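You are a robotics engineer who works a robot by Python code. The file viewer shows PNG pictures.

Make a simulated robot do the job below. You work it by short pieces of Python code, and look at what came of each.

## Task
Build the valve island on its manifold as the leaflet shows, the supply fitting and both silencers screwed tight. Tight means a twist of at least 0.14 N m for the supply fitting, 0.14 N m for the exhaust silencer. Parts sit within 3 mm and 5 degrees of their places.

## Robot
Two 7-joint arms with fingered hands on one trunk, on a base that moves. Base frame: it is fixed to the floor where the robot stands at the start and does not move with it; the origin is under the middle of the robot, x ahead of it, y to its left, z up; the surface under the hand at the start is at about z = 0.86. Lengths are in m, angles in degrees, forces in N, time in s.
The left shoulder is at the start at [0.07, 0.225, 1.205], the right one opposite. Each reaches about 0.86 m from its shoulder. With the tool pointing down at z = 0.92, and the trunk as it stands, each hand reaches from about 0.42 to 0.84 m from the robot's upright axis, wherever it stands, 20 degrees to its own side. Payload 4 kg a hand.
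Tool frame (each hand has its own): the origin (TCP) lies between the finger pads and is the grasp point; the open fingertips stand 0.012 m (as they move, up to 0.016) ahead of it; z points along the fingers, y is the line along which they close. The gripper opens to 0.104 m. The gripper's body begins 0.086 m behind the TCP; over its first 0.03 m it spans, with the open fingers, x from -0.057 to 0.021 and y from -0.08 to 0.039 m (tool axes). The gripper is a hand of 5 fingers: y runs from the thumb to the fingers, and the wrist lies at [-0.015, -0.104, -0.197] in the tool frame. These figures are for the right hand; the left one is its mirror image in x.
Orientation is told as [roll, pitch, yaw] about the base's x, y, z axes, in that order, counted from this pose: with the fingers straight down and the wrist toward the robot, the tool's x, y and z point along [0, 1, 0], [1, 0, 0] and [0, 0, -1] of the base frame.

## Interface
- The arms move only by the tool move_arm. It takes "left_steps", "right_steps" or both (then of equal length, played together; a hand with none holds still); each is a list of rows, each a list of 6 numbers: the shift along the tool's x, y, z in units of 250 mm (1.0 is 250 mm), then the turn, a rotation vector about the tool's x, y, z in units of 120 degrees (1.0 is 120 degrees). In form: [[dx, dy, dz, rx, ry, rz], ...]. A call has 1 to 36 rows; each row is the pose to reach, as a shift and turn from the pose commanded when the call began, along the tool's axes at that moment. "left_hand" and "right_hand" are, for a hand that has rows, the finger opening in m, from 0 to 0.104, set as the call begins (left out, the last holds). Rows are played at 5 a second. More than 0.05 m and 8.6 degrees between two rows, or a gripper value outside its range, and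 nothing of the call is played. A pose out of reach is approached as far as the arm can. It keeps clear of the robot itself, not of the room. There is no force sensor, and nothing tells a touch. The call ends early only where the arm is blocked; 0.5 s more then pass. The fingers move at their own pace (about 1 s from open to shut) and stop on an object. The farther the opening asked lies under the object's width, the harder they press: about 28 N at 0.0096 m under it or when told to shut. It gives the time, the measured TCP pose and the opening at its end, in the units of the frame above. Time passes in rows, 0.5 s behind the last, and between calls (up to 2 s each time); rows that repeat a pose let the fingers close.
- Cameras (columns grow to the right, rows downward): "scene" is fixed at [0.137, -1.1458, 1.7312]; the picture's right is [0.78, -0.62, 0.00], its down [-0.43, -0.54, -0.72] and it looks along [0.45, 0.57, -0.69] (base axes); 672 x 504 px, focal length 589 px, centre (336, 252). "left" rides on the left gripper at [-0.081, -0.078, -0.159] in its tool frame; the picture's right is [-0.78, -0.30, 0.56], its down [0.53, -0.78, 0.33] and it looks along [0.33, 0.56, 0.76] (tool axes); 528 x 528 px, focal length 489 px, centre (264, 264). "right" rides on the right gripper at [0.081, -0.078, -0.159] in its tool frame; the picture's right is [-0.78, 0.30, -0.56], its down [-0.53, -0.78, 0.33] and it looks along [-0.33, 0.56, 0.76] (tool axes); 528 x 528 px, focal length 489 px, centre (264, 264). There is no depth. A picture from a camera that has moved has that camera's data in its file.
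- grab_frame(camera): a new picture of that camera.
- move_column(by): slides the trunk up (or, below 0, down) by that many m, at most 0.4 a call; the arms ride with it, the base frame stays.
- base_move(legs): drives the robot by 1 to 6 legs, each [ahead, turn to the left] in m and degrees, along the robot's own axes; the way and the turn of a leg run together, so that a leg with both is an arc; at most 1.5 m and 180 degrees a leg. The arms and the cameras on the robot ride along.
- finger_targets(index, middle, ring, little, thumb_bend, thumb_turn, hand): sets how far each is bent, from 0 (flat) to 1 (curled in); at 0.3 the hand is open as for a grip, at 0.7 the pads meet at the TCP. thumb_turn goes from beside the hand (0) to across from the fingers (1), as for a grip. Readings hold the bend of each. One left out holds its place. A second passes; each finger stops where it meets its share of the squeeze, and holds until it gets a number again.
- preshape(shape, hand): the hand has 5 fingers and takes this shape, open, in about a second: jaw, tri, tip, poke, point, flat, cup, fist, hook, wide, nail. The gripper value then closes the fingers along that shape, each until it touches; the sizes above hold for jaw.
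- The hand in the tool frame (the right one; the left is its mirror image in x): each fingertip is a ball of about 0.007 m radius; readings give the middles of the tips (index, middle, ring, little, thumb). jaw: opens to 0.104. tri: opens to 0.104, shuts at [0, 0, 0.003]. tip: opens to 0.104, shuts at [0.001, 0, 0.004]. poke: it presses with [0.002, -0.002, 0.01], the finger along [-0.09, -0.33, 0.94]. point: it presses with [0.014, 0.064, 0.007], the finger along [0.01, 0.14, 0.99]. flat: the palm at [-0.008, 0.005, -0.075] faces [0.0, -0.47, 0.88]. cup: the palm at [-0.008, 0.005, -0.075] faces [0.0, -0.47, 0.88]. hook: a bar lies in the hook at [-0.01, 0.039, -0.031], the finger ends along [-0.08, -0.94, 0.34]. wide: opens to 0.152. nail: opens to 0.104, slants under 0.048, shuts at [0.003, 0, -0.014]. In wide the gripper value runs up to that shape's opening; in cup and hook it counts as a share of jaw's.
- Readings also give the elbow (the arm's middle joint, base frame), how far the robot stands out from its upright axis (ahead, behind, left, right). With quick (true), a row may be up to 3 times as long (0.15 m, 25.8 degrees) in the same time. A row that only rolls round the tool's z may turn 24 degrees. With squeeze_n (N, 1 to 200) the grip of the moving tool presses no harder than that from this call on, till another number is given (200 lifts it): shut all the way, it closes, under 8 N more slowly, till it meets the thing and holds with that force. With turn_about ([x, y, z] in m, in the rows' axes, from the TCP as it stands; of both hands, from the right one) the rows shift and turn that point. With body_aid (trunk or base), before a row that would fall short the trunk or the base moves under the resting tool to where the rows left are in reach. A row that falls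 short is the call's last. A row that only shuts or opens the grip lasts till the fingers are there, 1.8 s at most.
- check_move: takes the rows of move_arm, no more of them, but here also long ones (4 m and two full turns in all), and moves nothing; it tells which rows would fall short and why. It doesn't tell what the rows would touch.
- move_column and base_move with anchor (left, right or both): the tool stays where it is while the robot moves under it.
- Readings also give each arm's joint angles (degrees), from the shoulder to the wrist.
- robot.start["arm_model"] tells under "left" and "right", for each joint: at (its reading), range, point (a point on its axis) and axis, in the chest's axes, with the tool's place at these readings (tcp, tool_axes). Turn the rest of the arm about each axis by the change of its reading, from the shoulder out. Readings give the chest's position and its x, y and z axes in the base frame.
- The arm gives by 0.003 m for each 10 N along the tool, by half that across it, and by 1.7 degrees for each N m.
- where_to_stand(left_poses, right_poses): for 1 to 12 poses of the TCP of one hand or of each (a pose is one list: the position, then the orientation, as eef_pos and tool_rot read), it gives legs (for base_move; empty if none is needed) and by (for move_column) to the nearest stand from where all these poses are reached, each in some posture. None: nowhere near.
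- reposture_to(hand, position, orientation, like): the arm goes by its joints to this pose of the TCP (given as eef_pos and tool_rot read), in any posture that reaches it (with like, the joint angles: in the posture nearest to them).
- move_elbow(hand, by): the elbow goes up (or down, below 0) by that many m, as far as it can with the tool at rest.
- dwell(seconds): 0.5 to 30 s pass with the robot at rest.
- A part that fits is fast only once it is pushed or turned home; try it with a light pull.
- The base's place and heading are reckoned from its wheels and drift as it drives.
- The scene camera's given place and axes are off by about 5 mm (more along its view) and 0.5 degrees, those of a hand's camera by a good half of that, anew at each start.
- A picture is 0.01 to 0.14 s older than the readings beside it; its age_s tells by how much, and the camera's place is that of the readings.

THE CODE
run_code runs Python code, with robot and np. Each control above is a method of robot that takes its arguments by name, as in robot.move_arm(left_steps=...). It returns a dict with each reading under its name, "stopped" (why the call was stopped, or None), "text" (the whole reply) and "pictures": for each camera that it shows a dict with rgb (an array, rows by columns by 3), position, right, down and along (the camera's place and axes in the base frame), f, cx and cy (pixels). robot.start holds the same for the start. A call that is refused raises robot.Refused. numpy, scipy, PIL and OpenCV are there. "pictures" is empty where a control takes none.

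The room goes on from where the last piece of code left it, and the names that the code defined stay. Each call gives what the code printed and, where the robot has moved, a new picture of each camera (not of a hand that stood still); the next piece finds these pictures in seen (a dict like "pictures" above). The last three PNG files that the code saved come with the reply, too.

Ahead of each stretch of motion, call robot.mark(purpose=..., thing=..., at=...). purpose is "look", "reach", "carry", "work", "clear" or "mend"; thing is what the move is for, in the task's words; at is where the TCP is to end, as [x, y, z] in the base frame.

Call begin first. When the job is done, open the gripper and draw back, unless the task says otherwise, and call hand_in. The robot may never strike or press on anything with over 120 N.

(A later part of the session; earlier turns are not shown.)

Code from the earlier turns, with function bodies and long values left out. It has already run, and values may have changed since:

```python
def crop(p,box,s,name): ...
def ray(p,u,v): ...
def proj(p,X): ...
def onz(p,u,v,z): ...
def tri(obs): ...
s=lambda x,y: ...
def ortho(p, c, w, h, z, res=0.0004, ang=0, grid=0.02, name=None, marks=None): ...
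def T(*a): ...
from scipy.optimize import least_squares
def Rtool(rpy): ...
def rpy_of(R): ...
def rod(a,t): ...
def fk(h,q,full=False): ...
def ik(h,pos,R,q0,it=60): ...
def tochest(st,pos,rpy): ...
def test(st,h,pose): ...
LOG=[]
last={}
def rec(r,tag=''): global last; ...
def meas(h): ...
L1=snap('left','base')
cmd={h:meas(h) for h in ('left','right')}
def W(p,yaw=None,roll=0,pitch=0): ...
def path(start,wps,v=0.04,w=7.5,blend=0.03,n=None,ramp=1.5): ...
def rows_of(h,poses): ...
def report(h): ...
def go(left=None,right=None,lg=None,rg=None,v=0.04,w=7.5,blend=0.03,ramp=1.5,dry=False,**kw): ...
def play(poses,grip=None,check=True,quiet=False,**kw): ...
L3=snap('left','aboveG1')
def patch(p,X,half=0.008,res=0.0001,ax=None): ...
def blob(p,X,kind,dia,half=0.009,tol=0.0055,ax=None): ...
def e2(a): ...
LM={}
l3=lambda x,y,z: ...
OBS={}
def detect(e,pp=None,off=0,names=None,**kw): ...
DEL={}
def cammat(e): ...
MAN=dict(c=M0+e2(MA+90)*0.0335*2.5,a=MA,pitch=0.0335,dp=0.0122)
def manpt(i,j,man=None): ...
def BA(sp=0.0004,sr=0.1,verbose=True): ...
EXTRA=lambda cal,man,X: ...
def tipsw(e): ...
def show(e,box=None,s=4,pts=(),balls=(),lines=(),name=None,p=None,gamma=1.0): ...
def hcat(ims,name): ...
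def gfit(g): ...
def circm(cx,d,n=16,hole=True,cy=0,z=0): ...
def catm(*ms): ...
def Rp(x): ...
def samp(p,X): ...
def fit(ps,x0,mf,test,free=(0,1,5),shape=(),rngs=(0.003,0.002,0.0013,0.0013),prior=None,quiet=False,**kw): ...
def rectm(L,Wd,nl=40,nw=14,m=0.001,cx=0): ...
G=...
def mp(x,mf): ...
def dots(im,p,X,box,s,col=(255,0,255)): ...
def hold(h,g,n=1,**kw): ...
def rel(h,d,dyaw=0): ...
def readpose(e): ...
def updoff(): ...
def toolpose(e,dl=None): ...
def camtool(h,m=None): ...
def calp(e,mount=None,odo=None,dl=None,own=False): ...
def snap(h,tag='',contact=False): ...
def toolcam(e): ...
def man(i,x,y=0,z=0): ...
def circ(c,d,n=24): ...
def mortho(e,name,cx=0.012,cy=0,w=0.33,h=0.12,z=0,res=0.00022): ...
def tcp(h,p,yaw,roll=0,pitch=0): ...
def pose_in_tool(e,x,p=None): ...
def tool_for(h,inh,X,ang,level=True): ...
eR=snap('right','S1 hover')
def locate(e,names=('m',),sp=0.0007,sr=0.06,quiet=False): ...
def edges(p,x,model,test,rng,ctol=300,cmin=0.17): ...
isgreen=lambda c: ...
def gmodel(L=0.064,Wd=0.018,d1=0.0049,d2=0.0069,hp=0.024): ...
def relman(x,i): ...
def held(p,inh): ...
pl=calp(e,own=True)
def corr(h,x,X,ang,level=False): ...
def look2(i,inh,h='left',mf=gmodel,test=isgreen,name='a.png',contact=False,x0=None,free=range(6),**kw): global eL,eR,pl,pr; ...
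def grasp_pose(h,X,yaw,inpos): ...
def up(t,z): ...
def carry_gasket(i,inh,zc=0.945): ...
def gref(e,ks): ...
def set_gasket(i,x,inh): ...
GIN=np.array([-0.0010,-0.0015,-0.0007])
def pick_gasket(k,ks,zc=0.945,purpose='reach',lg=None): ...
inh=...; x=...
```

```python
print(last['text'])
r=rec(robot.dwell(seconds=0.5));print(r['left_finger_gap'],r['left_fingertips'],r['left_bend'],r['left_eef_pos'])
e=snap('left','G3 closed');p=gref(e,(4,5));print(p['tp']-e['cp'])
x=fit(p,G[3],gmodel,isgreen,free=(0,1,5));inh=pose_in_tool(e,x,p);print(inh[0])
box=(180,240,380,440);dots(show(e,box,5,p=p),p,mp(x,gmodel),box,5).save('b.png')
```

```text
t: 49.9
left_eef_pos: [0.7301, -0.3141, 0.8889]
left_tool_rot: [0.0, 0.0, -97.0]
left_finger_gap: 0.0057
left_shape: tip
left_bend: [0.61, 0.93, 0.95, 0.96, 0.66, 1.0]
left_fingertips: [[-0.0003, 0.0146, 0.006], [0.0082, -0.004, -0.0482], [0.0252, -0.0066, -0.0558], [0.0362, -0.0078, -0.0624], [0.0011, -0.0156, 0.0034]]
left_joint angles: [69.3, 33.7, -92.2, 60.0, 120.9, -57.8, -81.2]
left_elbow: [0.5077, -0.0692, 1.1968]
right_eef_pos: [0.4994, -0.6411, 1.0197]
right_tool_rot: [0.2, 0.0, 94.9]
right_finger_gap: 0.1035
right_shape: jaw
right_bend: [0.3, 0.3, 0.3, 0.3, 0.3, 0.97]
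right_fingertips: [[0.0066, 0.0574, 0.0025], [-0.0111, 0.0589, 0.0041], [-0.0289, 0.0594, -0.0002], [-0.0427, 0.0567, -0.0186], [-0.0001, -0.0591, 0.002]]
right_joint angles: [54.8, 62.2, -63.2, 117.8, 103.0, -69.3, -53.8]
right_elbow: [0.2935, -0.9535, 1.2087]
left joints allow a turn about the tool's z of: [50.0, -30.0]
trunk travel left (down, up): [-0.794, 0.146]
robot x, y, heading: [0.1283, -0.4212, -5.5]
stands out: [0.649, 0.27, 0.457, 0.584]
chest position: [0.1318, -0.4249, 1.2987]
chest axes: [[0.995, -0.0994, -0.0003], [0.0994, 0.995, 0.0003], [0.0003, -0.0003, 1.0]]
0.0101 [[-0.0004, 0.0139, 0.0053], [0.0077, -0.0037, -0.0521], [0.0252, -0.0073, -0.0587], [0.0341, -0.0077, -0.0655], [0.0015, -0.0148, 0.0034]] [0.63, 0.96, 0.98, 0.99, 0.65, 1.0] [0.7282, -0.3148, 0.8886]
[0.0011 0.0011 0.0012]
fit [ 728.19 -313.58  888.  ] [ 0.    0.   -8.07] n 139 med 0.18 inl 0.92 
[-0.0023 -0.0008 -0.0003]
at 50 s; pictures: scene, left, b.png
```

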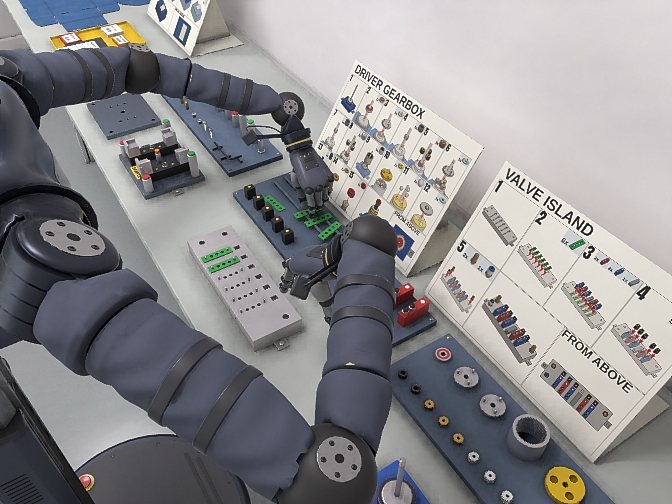

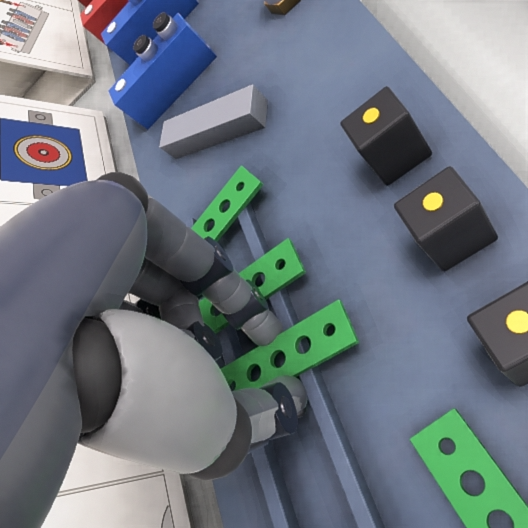

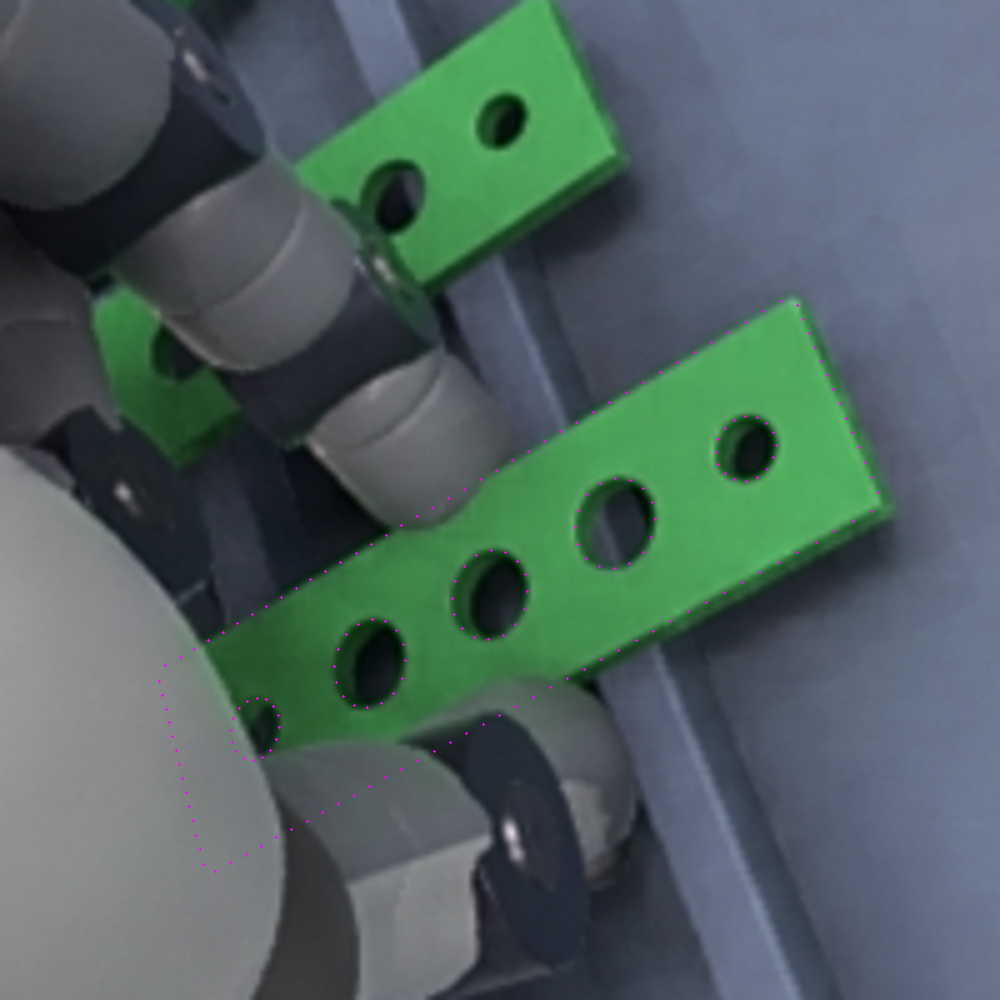

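```python
def carry_gasket(i,inh,zc=0.945,lift=False):
    t=tool_for('left',inh,man(i,0,0,0.016),MAN['a'],False)
    robot.mark(purpose='carry',thing='gasket',at=list(map(float,t[0]-[0,0,0.006])))
    if lift:
        go(left=[up(cmd['left'],cmd['left'][0][2]+0.02)],v=0.012)
        if last['left_finger_gap']<0.005: raise RuntimeError('lost')
    go(left=[up(cmd['left'],zc),up(t,zc),t],blend=0.03,v=0.035)
    return look2(i,inh)
x=carry_gasket(3,inh,lift=True);inh=pose_in_tool(eL,x,pl);print(inh[0],last['left_fingertips'])
```

```text
left t 51.6 pos [ 0.727  -0.3151  0.9075] [-0.1, 0.1, -97.0] dev mm [-2.2  0.6  1. ] deg [ 0.11  0.09 -0.12] gap 0.011 q [ 71.  35. -92.  63. 120. -59. -79.]
left t 54.1 pos [ 0.4886 -0.3875  0.9107] [0.0, 0.0, -95.0] dev mm [-1.7  0.7  0.7] deg [ 0.    0.   -0.21] gap 0.011 q [  74.   47. -110.  120.   74.  -33.  -17.]
loc left 7 med 0.06 max 0.14 [-0.21 -0.23 -0.28 -0.03  0.    0.03]
loc right 8 med 0.04 max 0.11 [ 0.32  0.16 -0.03 -0.   -0.   -0.03]
fit [ 487.46 -385.51  910.62] [ 1.03  0.01 -6.09] n 243 med 0.20 inl 0.88 
rel [-0.33  0.79 15.5   1.03  0.01 -0.21]
[-0.0022 -0.0017 -0.0001] [[0.0008, 0.0128, 0.0048], [0.0091, -0.0045, -0.0537], [0.0251, -0.0051, -0.0608], [0.0376, -0.0075, -0.0667], [-0.0001, -0.0166, 0.0032]]
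at 54 s; pictures: scene, left, a.png
```

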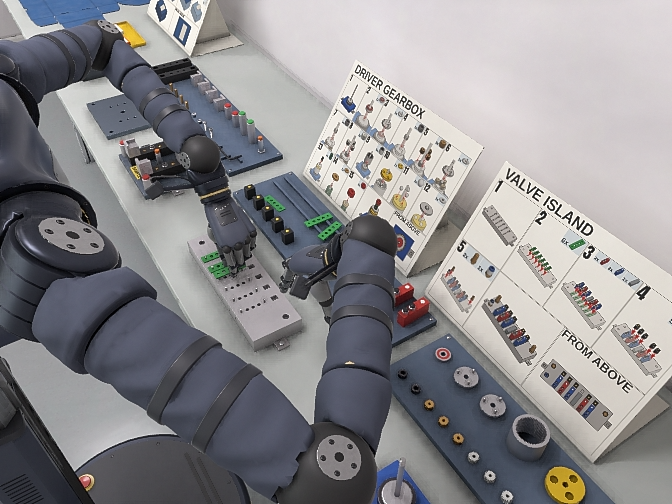

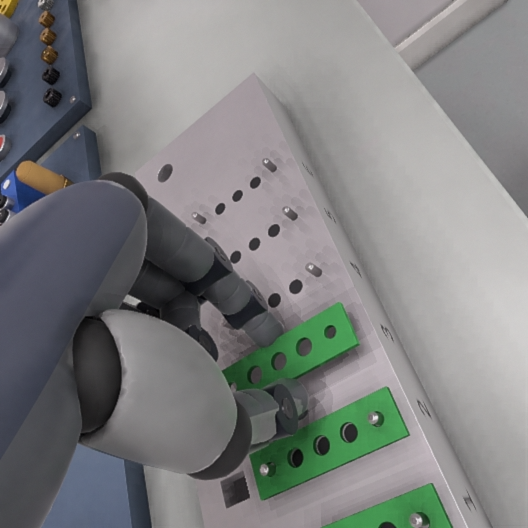

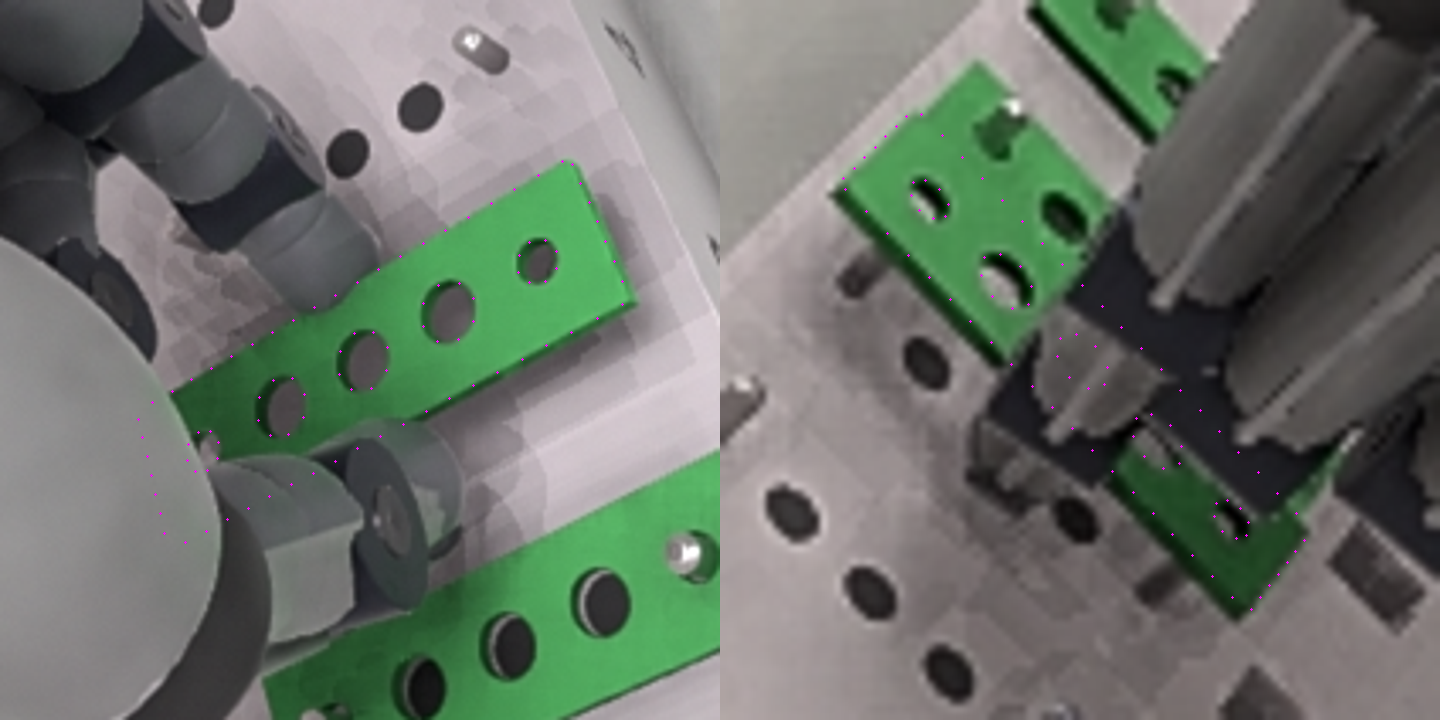

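```python
PG={1:np.r_[man(1,0.00005,0.0,0.0028),0,0,MAN['a']+0.28],2:np.r_[man(2,0.0003,-0.00028,0.0028),0,0,MAN['a']-0.31]}
x,ok=set_gasket(3,x,inh)
```

```text
left t 55.2 pos [ 0.4897 -0.3875  0.9046] [0.0, -0.1, -95.0] dev mm [-0.8  1.5  1.3] deg [-0.1   0.01 -0.42] gap 0.0108 q [  73.   47. -110.  119.   74.  -32.  -18.]
loc left 6 med 0.03 max 0.07 [-0.1  -1.68 -0.23 -0.    0.01  0.02]
loc right 9 med 0.04 max 0.08 [ 0.2   0.2  -0.07 -0.01  0.01 -0.04]
fit [ 487.5  -386.92  904.48] [ 1.02 -4.16 -6.23] n 248 med 0.17 inl 0.85 
rel [-0.15 -0.61  9.37  1.02 -4.16 -0.34]
err 0.7675987493476002
left t 56.7 pos [ 0.4903 -0.3875  0.9047] [0.0, 0.0, -95.0] dev mm [-0.2  1.5  1.4] deg [ 0.    0.   -0.42] gap 0.0299 q [  73.   47. -110.  119.   74.  -32.  -18.]
loc left 6 med 0.04 max 0.08 [-0.45 -0.31 -0.63 -0.02  0.    0.03]
loc right 8 med 0.03 max 0.05 [ 0.28  0.29 -0.21 -0.    0.01 -0.03]
fit [ 487.86 -386.49  898.  ] [ 1.63 -0.16 -5.8 ] n 262 med 0.13 inl 0.90 
rel [ 0.17 -0.14  2.88  1.63 -0.16  0.09]
at 57 s; pictures: scene, left, c.png, a.png
```

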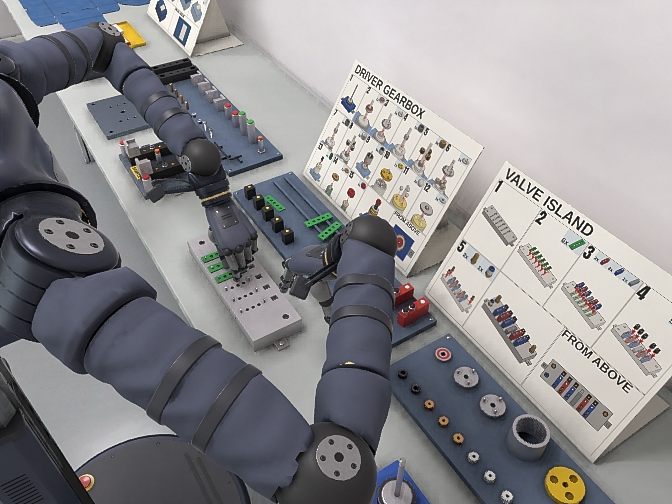

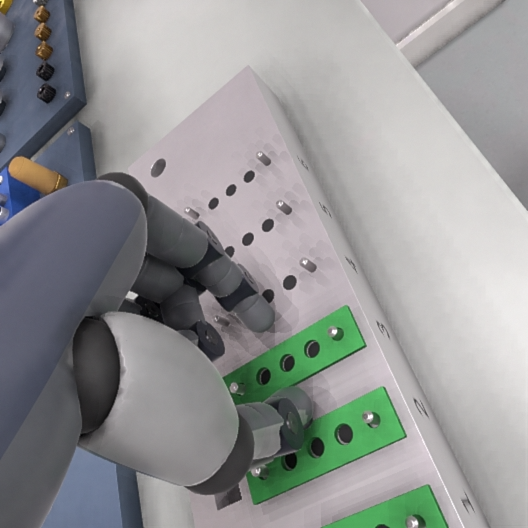

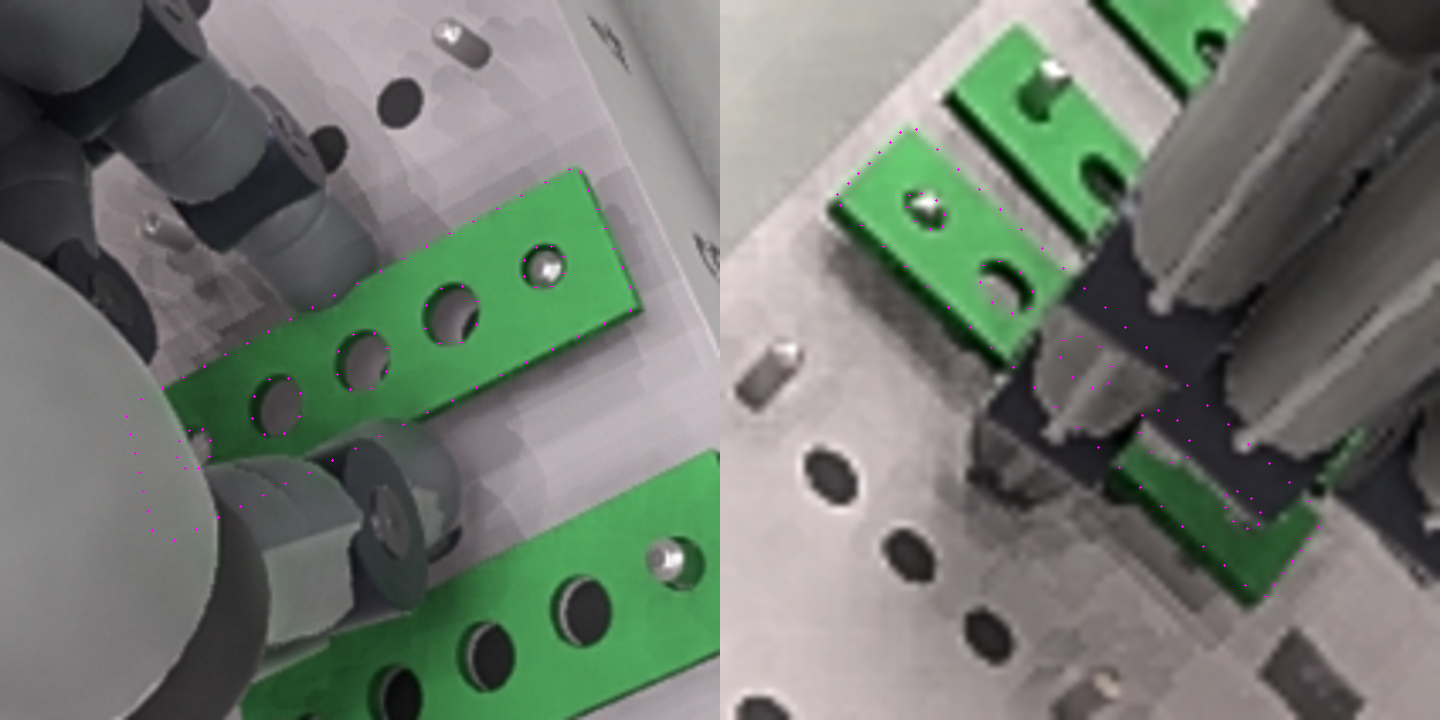

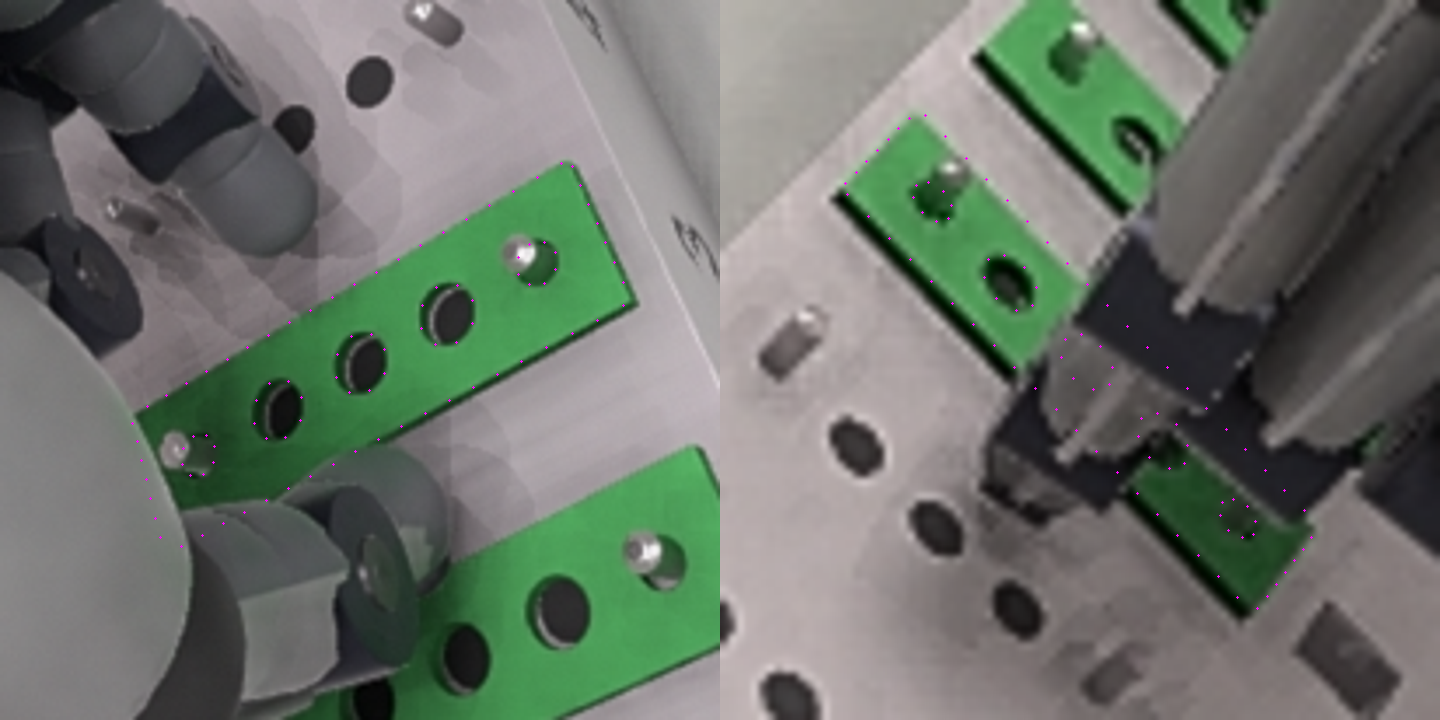

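```python
PG[3]=np.r_[x[:2],MAN['c'][2]+0.0028,0,0,x[5]]
def rect2(cx,cy,L,Wd,nl,nw,hole=False,m=0.001):
    P_,N=rectm(L,Wd,nl,nw,m);return P_+[cx,cy,0],(-N if hole else N)
def mmodel(x0=-0.036,x1=0.064,hl=0.155,px=0.041,py=0.135,pn=-0.011,pd=0.0126,sx=0.0448,sl=0.0126,sw=0.011):
    return catm(rect2((x0+x1)/2,0,x1-x0,2*hl,16,50),circm(px,pd,20,cy=py),circm(pn,pd,20,cy=py),circm(px,pd,20,cy=-py),*[rect2(sx,MAN['pitch']*(3.5-i),sl,sw,4,4,True,0.002) for i in range(1,7)])
isman=lambda c:(c.mean(-1)>105)&((c[...,0]+c[...,2])/2-c[...,1]>2.5)&(c.max(-1)-c.min(-1)<32)
def manx(): return np.r_[MAN['c'],0,0,MAN['a']]
ims=[e for e in LOG if e['i'] in DEL and len([n for n in OBS.get(e['i'],{}) if n[0]=='m'])>=12 and e['cam']!='scene'];ims=[LOG[i] for i in (1,5,6,8,12)]+[e for e in ims if e['cam']=='left'][-2:]
_,MS=fit([calp(e,own=True) for e in ims],manx(),mmodel,isman,free=(),shape=(-0.036,0.064,0.155,0.041,0.135,-0.011,0.0126,0.0448,0.0126,0.011),rngs=(0.0025,0.002,0.0018),cmin=0.06)
def locate2(e,sp=0.0007,sr=0.06,extra=()):
    DEL[e['i']]=np.zeros(6);sc=np.r_[[sp]*3,[np.radians(sr)]*3];v=np.zeros(6)
    for rng in (0.003,0.002,0.0016):
        p=calp(e,dl=v*sc);o=detect(e,p,names=('m',),tol=rng);ns=[n for n in o if int(n[1]) not in PG]
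        X=np.array([LM[n][0] for n in ns]).reshape(-1,3);U=np.array([o[n] for n in ns]).reshape(-1,2)
        A=[];B=[];E=[];Wt=[]
        for x_,m_,test,kw,wt in [(manx(),mmodel(*MS),isman,dict(cmin=0.06),0.5)]+[(g_,gmodel(),isgreen,{},0.7) for g_ in PG.values()]+list(extra):
            idx,E_=edges(p,x_,m_,test,rng,**kw)
            if len(idx): A.append(m_[0][idx]@Rp(x_).T+x_[:3]);B.append(np.cross([0,0,1.],m_[1][idx])@Rp(x_).T);E.append(E_);Wt+=[wt]*len(idx)
        A,B,E=np.vstack(A),np.vstack(B),np.vstack(E);Wt=np.array(Wt)
        def res(v,raw=False):
            q=calp(e,dl=v*sc);u=proj(q,A);tg=proj(q,A+1e-4*B)-u;tg/=np.linalg.norm(tg,axis=1)[:,None]
            d=(E-u)[:,0]*tg[:,1]-(E-u)[:,1]*tg[:,0];dd=(proj(q,X)-U).ravel()
            if raw: return d,dd
            fs=0.4 if rng<0.002 else 1.2;rb=lambda d:np.sign(d)*fs*np.sqrt(np.log1p((d/fs)**2))
            return np.r_[rb(d)/Wt,rb(dd)/0.12,v]
        v=least_squares(res,v).x
    d,dd=res(v,True);DEL[e['i']]=v*sc;OBS.pop(e['i'],None)
    print('loc2',e['cam'],len(d),'med %.2f'%np.median(np.abs(d)),len(ns),np.round(v*sc*np.r_[[1e3]*3,[57.3]*3],2))
    return calp(e,own=True)
for e in (eL,eR,LOG[12]):
    keep=DEL[e['i']].copy();ob=OBS[e['i']];print(np.round(keep*np.r_[[1e3]*3,[57.3]*3],2))
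    if e is LOG[12]: sv=dict(PG);PG.clear()
    locate2(e,sp=0.0015);DEL[e['i']]=keep;OBS[e['i']]=ob
PG.update(sv)
```

```text
fit [ 486.01 -402.78  895.12] [ 0.    0.   -5.89] n 1144 med 0.18 inl 0.86 [-35.84  63.8  155.07  40.92 135.16 -11.12  12.73  44.87  12.62  10.74]
[-0.45 -0.31 -0.63 -0.02  0.    0.03]
loc2 left 421 med 0.52 6 [-0.26 -0.88 -1.41 -0.14 -0.04  0.06]
[ 0.28  0.29 -0.21 -0.    0.01 -0.03]
loc2 right 397 med 0.14 8 [ 0.26  0.62 -0.46 -0.02 -0.02 -0.04]
[-0.01  0.4   0.07 -0.01 -0.    0.05]
loc2 left 129 med 0.19 14 [ 0.05  0.35 -0.06 -0.06 -0.04  0.03]
at 57 s; pictures: none, as the robot has not moved
```

```python
p=calp(eL,own=True);b=(200,290,480,528);im=show(eL,b,5,p=p)
for g_ in PG.values(): dots(im,p,mp(g_,gmodel),b,5)
dots(im,p,mp(manx(),lambda:mmodel(*MS)),b,5,(255,0,0)).save('a.png')
for k in (1,2,3):
    y=fit([p,calp(eR,own=True)],PG[k],gmodel,isgreen,free=(0,1,2,5));print(relman(y,k),relman(PG[k],k))
    y=fit([p],PG[k],gmodel,isgreen,free=(0,1,2,5));print(relman(y,k))
```

```text
fit [ 494.67 -320.13  897.82] [ 0.    0.   -5.87] n 92 med 0.09 inl 0.93 
[0.14 0.45 2.7  0.   0.   0.01] [0.05 0.   2.8  0.   0.   0.28]
fit [ 495.89 -320.65  893.63] [ 0.    0.   -5.88] n 41 med 0.08 inl 0.95 
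[ 1.4   0.06 -1.48  0.    0.    0.01]
fit [ 491.54 -353.02  897.77] [ 0.    0.   -5.73] n 206 med 0.20 inl 0.83 
[0.39 0.47 2.66 0.   0.   0.15] [ 0.3  -0.28  2.8   0.    0.   -0.31]
fit [ 491.68 -353.11  897.43] [ 0.    0.   -5.76] n 146 med 0.27 inl 0.76 
[0.54 0.39 2.31 0.   0.   0.13]
fit [ 487.92 -386.54  897.82] [ 0.    0.   -5.68] n 271 med 0.19 inl 0.89 
[ 0.23 -0.18  2.7   0.    0.    0.21] [ 0.17 -0.14  2.8   0.    0.    0.09]
fit [ 488.15 -386.85  897.19] [ 0.   0.  -5.8] n 160 med 0.24 inl 0.81 
[ 0.49 -0.47  2.08  0.    0.    0.09]
at 57 s; pictures: a.png
```

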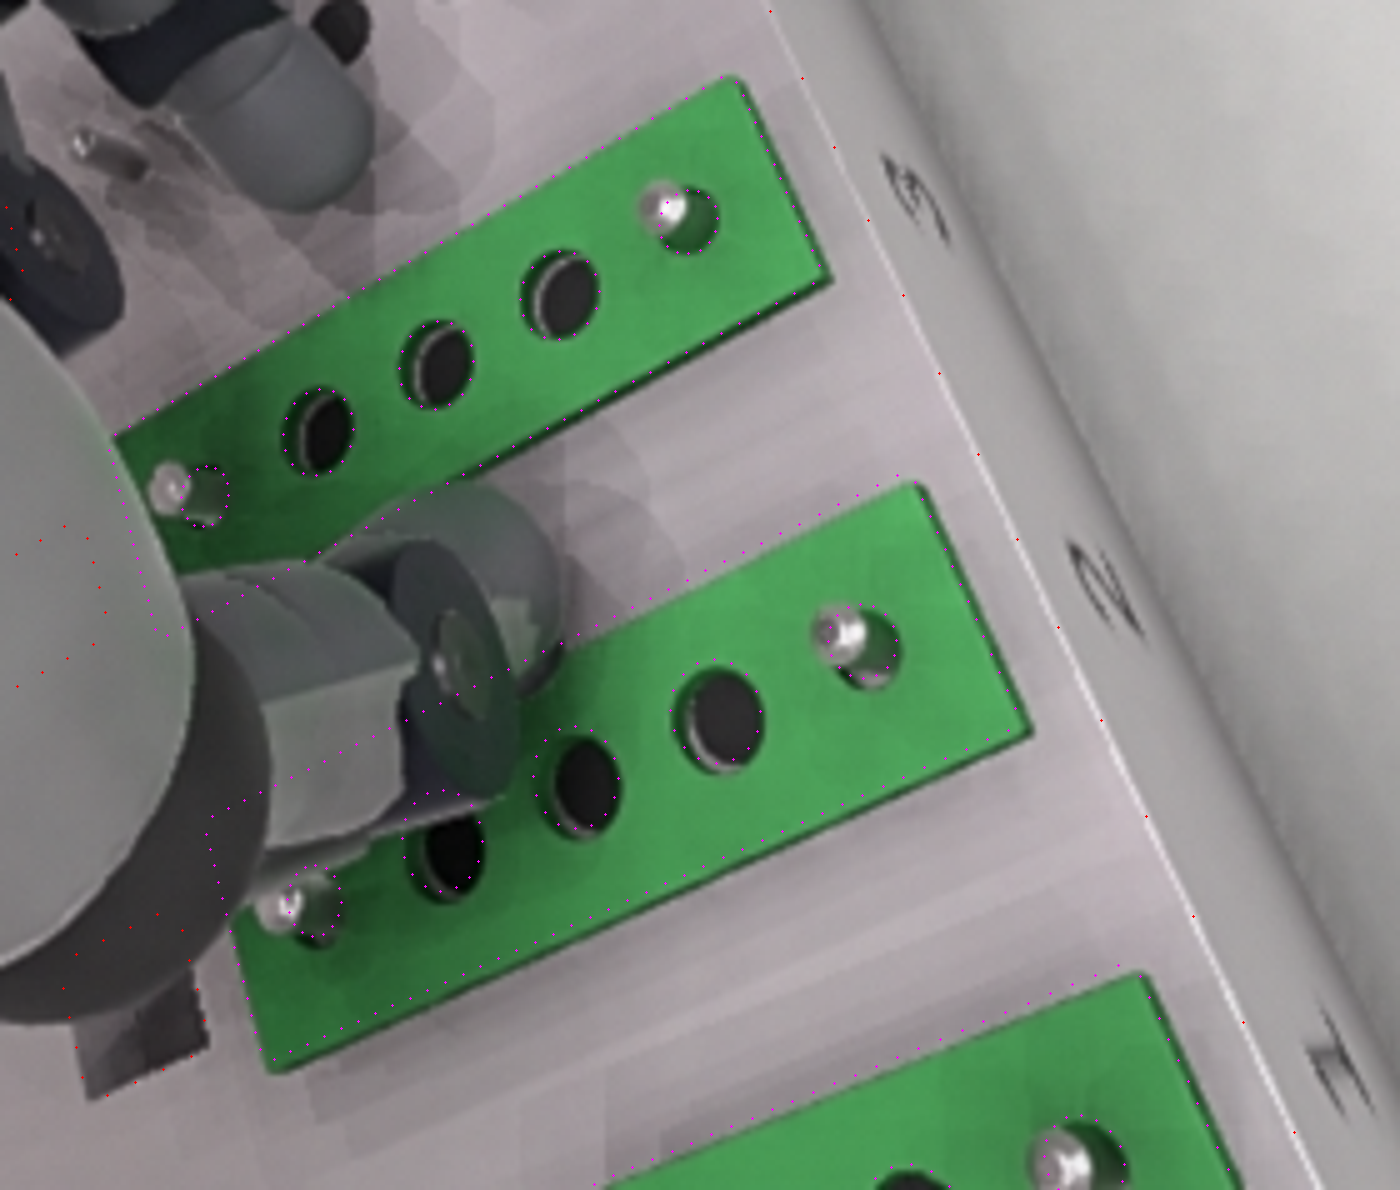

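```python
def locate2(e,sp=0.0007,sr=0.06,dots_=True,keep=False):
    sc=np.r_[[sp]*3,[np.radians(sr)]*3];v=np.zeros(6)
    for rng in (0.003,0.002,0.0016):
        p=calp(e,dl=v*sc);o=detect(e,p,names=('m',),tol=rng);ns=[n for n in o if int(n[1]) not in PG and dots_]
        X=np.array([LM[n][0] for n in ns]).reshape(-1,3);U=np.array([o[n] for n in ns]).reshape(-1,2)
        x_=manx();m_=mmodel(*MS);idx,E=edges(p,x_,m_,isman,rng,cmin=0.06)
        if len(idx)<5: print('few edges');DEL[e['i']]=v*sc;return p
        A=m_[0][idx]@Rp(x_).T+x_[:3];B=np.cross([0,0,1.],m_[1][idx])@Rp(x_).T
        def res(v,raw=False):
            q=calp(e,dl=v*sc);u=proj(q,A);tg=proj(q,A+1e-4*B)-u;tg/=np.linalg.norm(tg,axis=1)[:,None]
            d=(E-u)[:,0]*tg[:,1]-(E-u)[:,1]*tg[:,0];dd=(proj(q,X)-U).ravel()
            if raw: return d,dd
            fs=0.4 if rng<0.002 else 1.2;rb=lambda d:np.sign(d)*fs*np.sqrt(np.log1p((d/fs)**2))
            return np.r_[rb(d)/0.45,rb(dd)/0.12,v]
        v=least_squares(res,v).x
    d,dd=res(v,True);DEL[e['i']]=v*sc;OBS[e['i']]={n:o[n] for n in ns}
    print('loc2',e['cam'],len(d),'med %.2f'%np.median(np.abs(d)),len(ns),np.round(v*sc*np.r_[[1e3]*3,[57.3]*3],2))
    return calp(e,own=True)
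for e in (eL,eR):
    locate2(e,sp=0.0015,dots_=False);locate2(e,sp=0.0015)
locate_dots=locate
def locate(e,names=('m',),sp=0.0007,**kw): return locate2(e,sp=sp) if names==('m',) else locate_dots(e,names,sp=sp,**kw)
GIN=np.array([-0.0005,-0.0015,-0.0010])
def pick_gasket(k,ks,zc=0.945,purpose='reach',lg=None):
    g=G[k];t=grasp_pose('left',g[:3],g[5]-90,GIN)
    robot.mark(purpose=purpose,thing='gasket',at=list(map(float,t[0])))
    go(left=[up(cmd['left'],zc),up(t,zc),up(t,0.905),t],lg=lg,v=0.035,blend=0.025)
    print(last['left_fingertips'][0],last['left_fingertips'][4])
    hold('left',0,n=4,squeeze_n=6)
    e=snap('left','G%d closed'%k);p=gref(e,ks) if ks else locate(e,('c','b','r'));print('true-cmd',p['tp']-e['cp'])
    x=fit(p,g,gmodel,isgreen,free=(0,1,5));inh=pose_in_tool(e,x,p);print('in hand',inh[0],last['left_fingertips'][0],last['left_fingertips'][4])
    box=(200,260,380,440);dots(show(e,box,4.5,p=p),p,mp(x,gmodel),box,4.5).save('b.png')
    return inh
inh=pick_gasket(4,(5,),lg=0.026)
if inh[0][2]<0.0003 and last['left_finger_gap']>0.009:
    x=carry_gasket(4,inh);inh=pose_in_tool(eL,x,pl);print(inh[0])
```

```text
loc2 left 72 med 0.21 0 [-0.73 -0.19 -0.35  0.   -0.01  0.14]
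loc2 left 72 med 0.27 6 [-0.59 -0.19 -0.53 -0.04 -0.01  0.11]
loc2 right 167 med 0.11 0 [ 0.28  0.63 -0.55  0.01 -0.   -0.05]
loc2 right 166 med 0.10 8 [ 0.24  0.63 -0.59  0.01 -0.02 -0.05]
left t 59.4 pos [ 0.7316 -0.3522  0.887 ] [0.2, 0.0, -96.1] dev mm [-1.2  0.5  0.8] deg [-0.02 -0.2  -0.18] gap 0.0237 q [ 70.  29. -94.  59. 120. -55. -78.]
[0.0, 0.0203, 0.0053] [-0.0003, -0.0213, 0.0028]
left t 60.9 pos [ 0.7325 -0.3527  0.8869] [0.2, 0.1, -96.0] dev mm [-0.3  0.   0.7] deg [ 0.08 -0.21 -0.08] gap 0.0136 q [ 70.  30. -94.  59. 120. -55. -78.]
true-cmd [-0.0003  0.0011  0.0001]
fit [ 732.03 -349.45  888.04] [ 0.    0.   -6.13] n 133 med 0.21 inl 0.84 
in hand [-0.0006 -0.0021 -0.0018] [-0.0005, 0.0126, 0.0044] [0.0002, -0.0168, 0.0031]
left t 63.7 pos [ 0.484  -0.4209  0.9103] [-0.2, -0.2, -96.0] dev mm [-1.1  1.4  1.8] deg [-0.18  0.22 -0.26] gap 0.0136 q [  76.   41. -112.  119.   71.  -32.  -10.]
loc2 left 63 med 0.55 3 [-1.08 -0.14  0.37 -0.01 -0.02  0.11]
loc2 right 153 med 0.10 6 [ 0.32  0.75 -0.53  0.   -0.04 -0.06]
fit [ 483.27 -419.18  911.47] [ 2.37  0.57 -6.24] n 234 med 0.19 inl 0.85 
rel [-1.05 -0.07 16.35  2.37  0.57 -0.35]
[-0.0004 -0.002  -0.0014]
at 64 s; pictures: scene, left, b.png, a.png
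```

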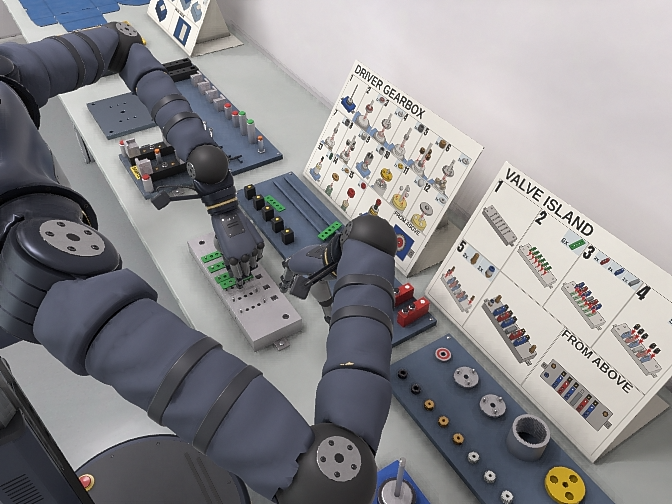

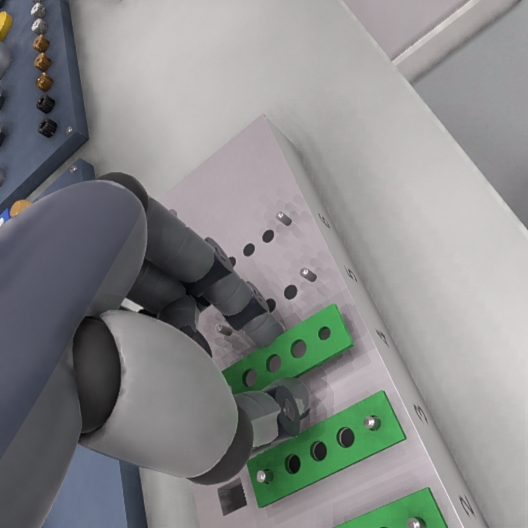

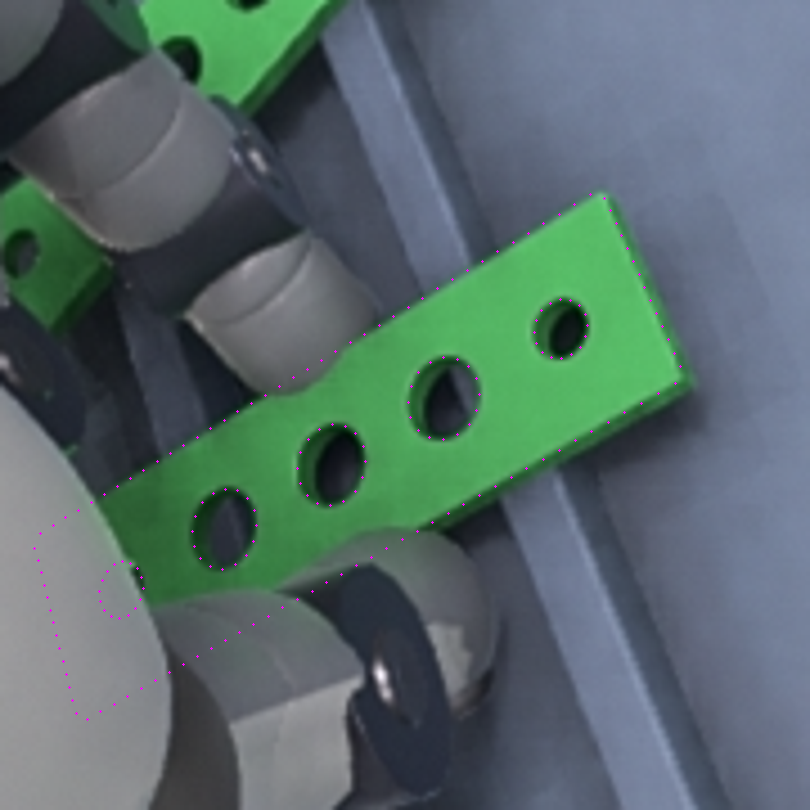

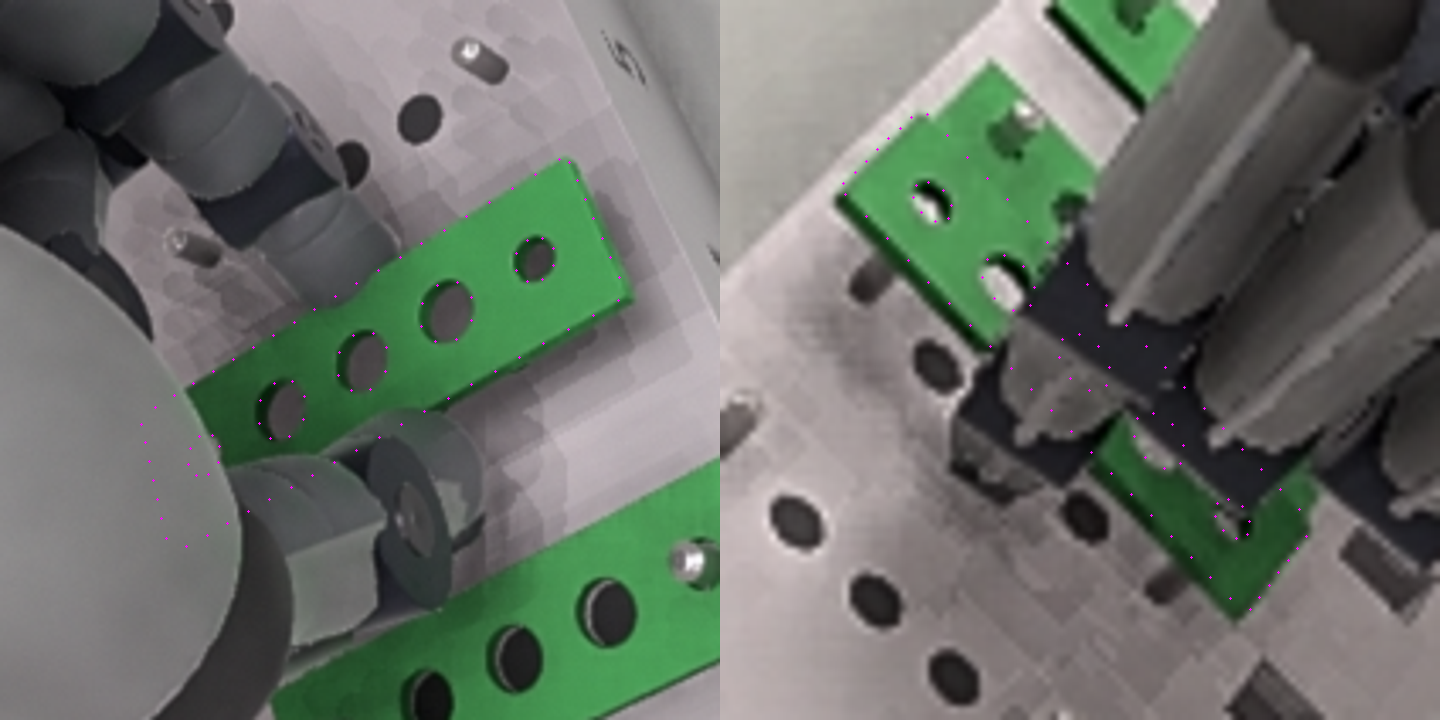

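```python
x,ok=set_gasket(4,x,inh)
if ok: PG[4]=x
```

```text
left t 64.7 pos [ 0.484  -0.4201  0.9053] [-0.2, -0.1, -95.5] dev mm [-2.2  2.2  3. ] deg [-0.08  0.21 -0.11] gap 0.0137 q [  76.   40. -112.  118.   70.  -31.   -9.]
loc2 left 61 med 0.34 3 [-0.44 -1.28 -0.14 -0.05 -0.02  0.1 ]
loc2 right 149 med 0.10 6 [ 0.07  0.66 -0.59  0.   -0.02 -0.06]
fit [ 484.72 -419.42  905.77] [ 1.96 -0.11 -4.85] n 230 med 0.18 inl 0.83 
rel [ 0.42 -0.15 10.65  1.96 -0.11  1.04]
err 0.7216191793460038
left t 65.8 pos [ 0.4859 -0.4207  0.9044] [-0.2, 0.0, -95.5] dev mm [-0.3  1.6  2.1] deg [ 0.02  0.2  -0.11] gap 0.0235 q [  76.   40. -112.  118.   70.  -31.   -9.]
loc2 left 57 med 0.32 3 [-1.46 -0.74  0.15 -0.06 -0.02  0.11]
loc2 right 141 med 0.11 6 [ 0.09  0.7  -0.66  0.01 -0.02 -0.06]
fit [ 484.32 -419.55  897.83] [ 1.3  -0.16 -5.63] n 261 med 0.15 inl 0.89 
rel [ 0.03 -0.33  2.71  1.3  -0.16  0.26]
at 66 s; pictures: scene, left, c.png, a.png
```

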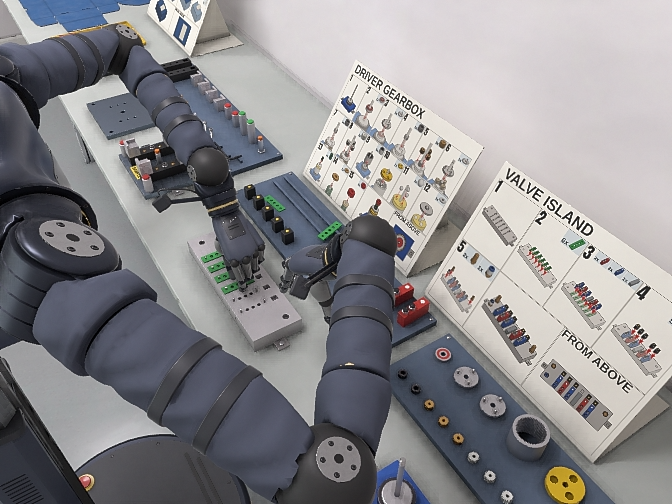

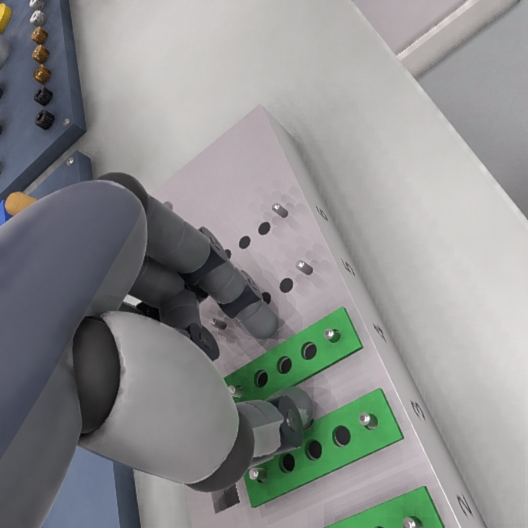

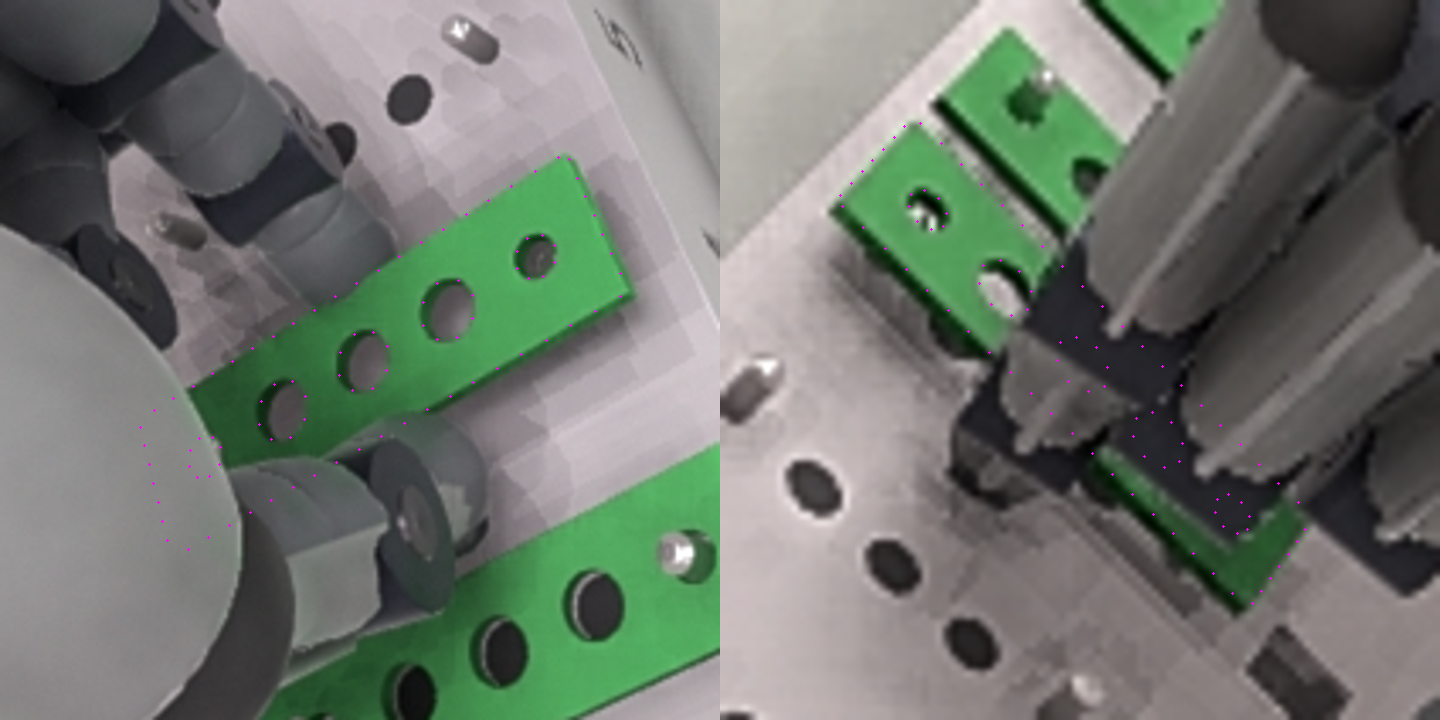

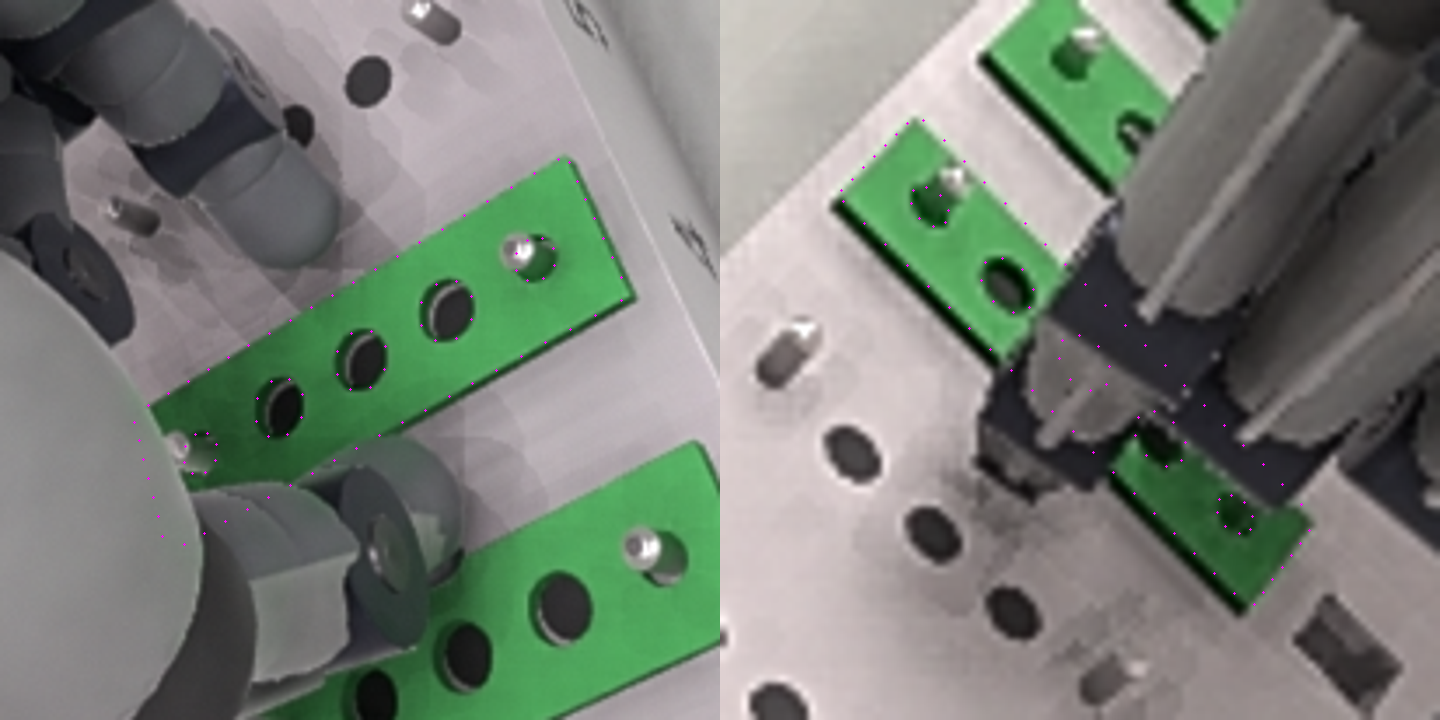

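```python
eA=[e for e in LOG if e['tag']=='G2 closed'][-1];eB=[e for e in LOG if e['tag']=='G4 closed'][-1]
g=G[5];n_=e2(g[5]-90)
mk=[g[:3]+n_*0.020,g[:3]-n_*0.020,g[:3]]
hcat([ortho(calp(L1,own=True),g[:2],0.1,0.1,0.8855,res=0.00015,grid=0.01,marks=mk),ortho(calp(L3,own=True),g[:2],0.1,0.1,0.8855,res=0.00015,grid=0.01,marks=mk)],'a.png')
g=G[6]
hcat([ortho(calp(L3,own=True),g[:2],0.11,0.11,0.8773,res=0.00016,grid=0.01),ortho(calp(L3,own=True),g[:2],0.11,0.11,0.9072,res=0.00016,grid=0.01)],'b.png')
print({n:LM[n][0] for n in LM if n[0] in 'cbr'})
```

```text
{'c1': array([ 0.6622, -0.1793,  0.9088]), 'c2': array([ 0.6575, -0.2239,  0.9078]), 'c3': array([ 0.6529, -0.2688,  0.9078]), 'c4': array([ 0.6482, -0.3137,  0.9078]), 'c5': array([ 0.6436, -0.3585,  0.9079]), 'b1': array([ 0.7346, -0.5172,  0.9061]), 'b2': array([ 0.7233, -0.5804,  0.9063]), 'r1': array([ 0.7342, -0.6315,  0.9063]), 'r2': array([ 0.7314, -0.6765,  0.9063]), 'b3': array([ 0.6471, -0.659 ,  0.9062])}
at 66 s; pictures: a.png, b.png
```

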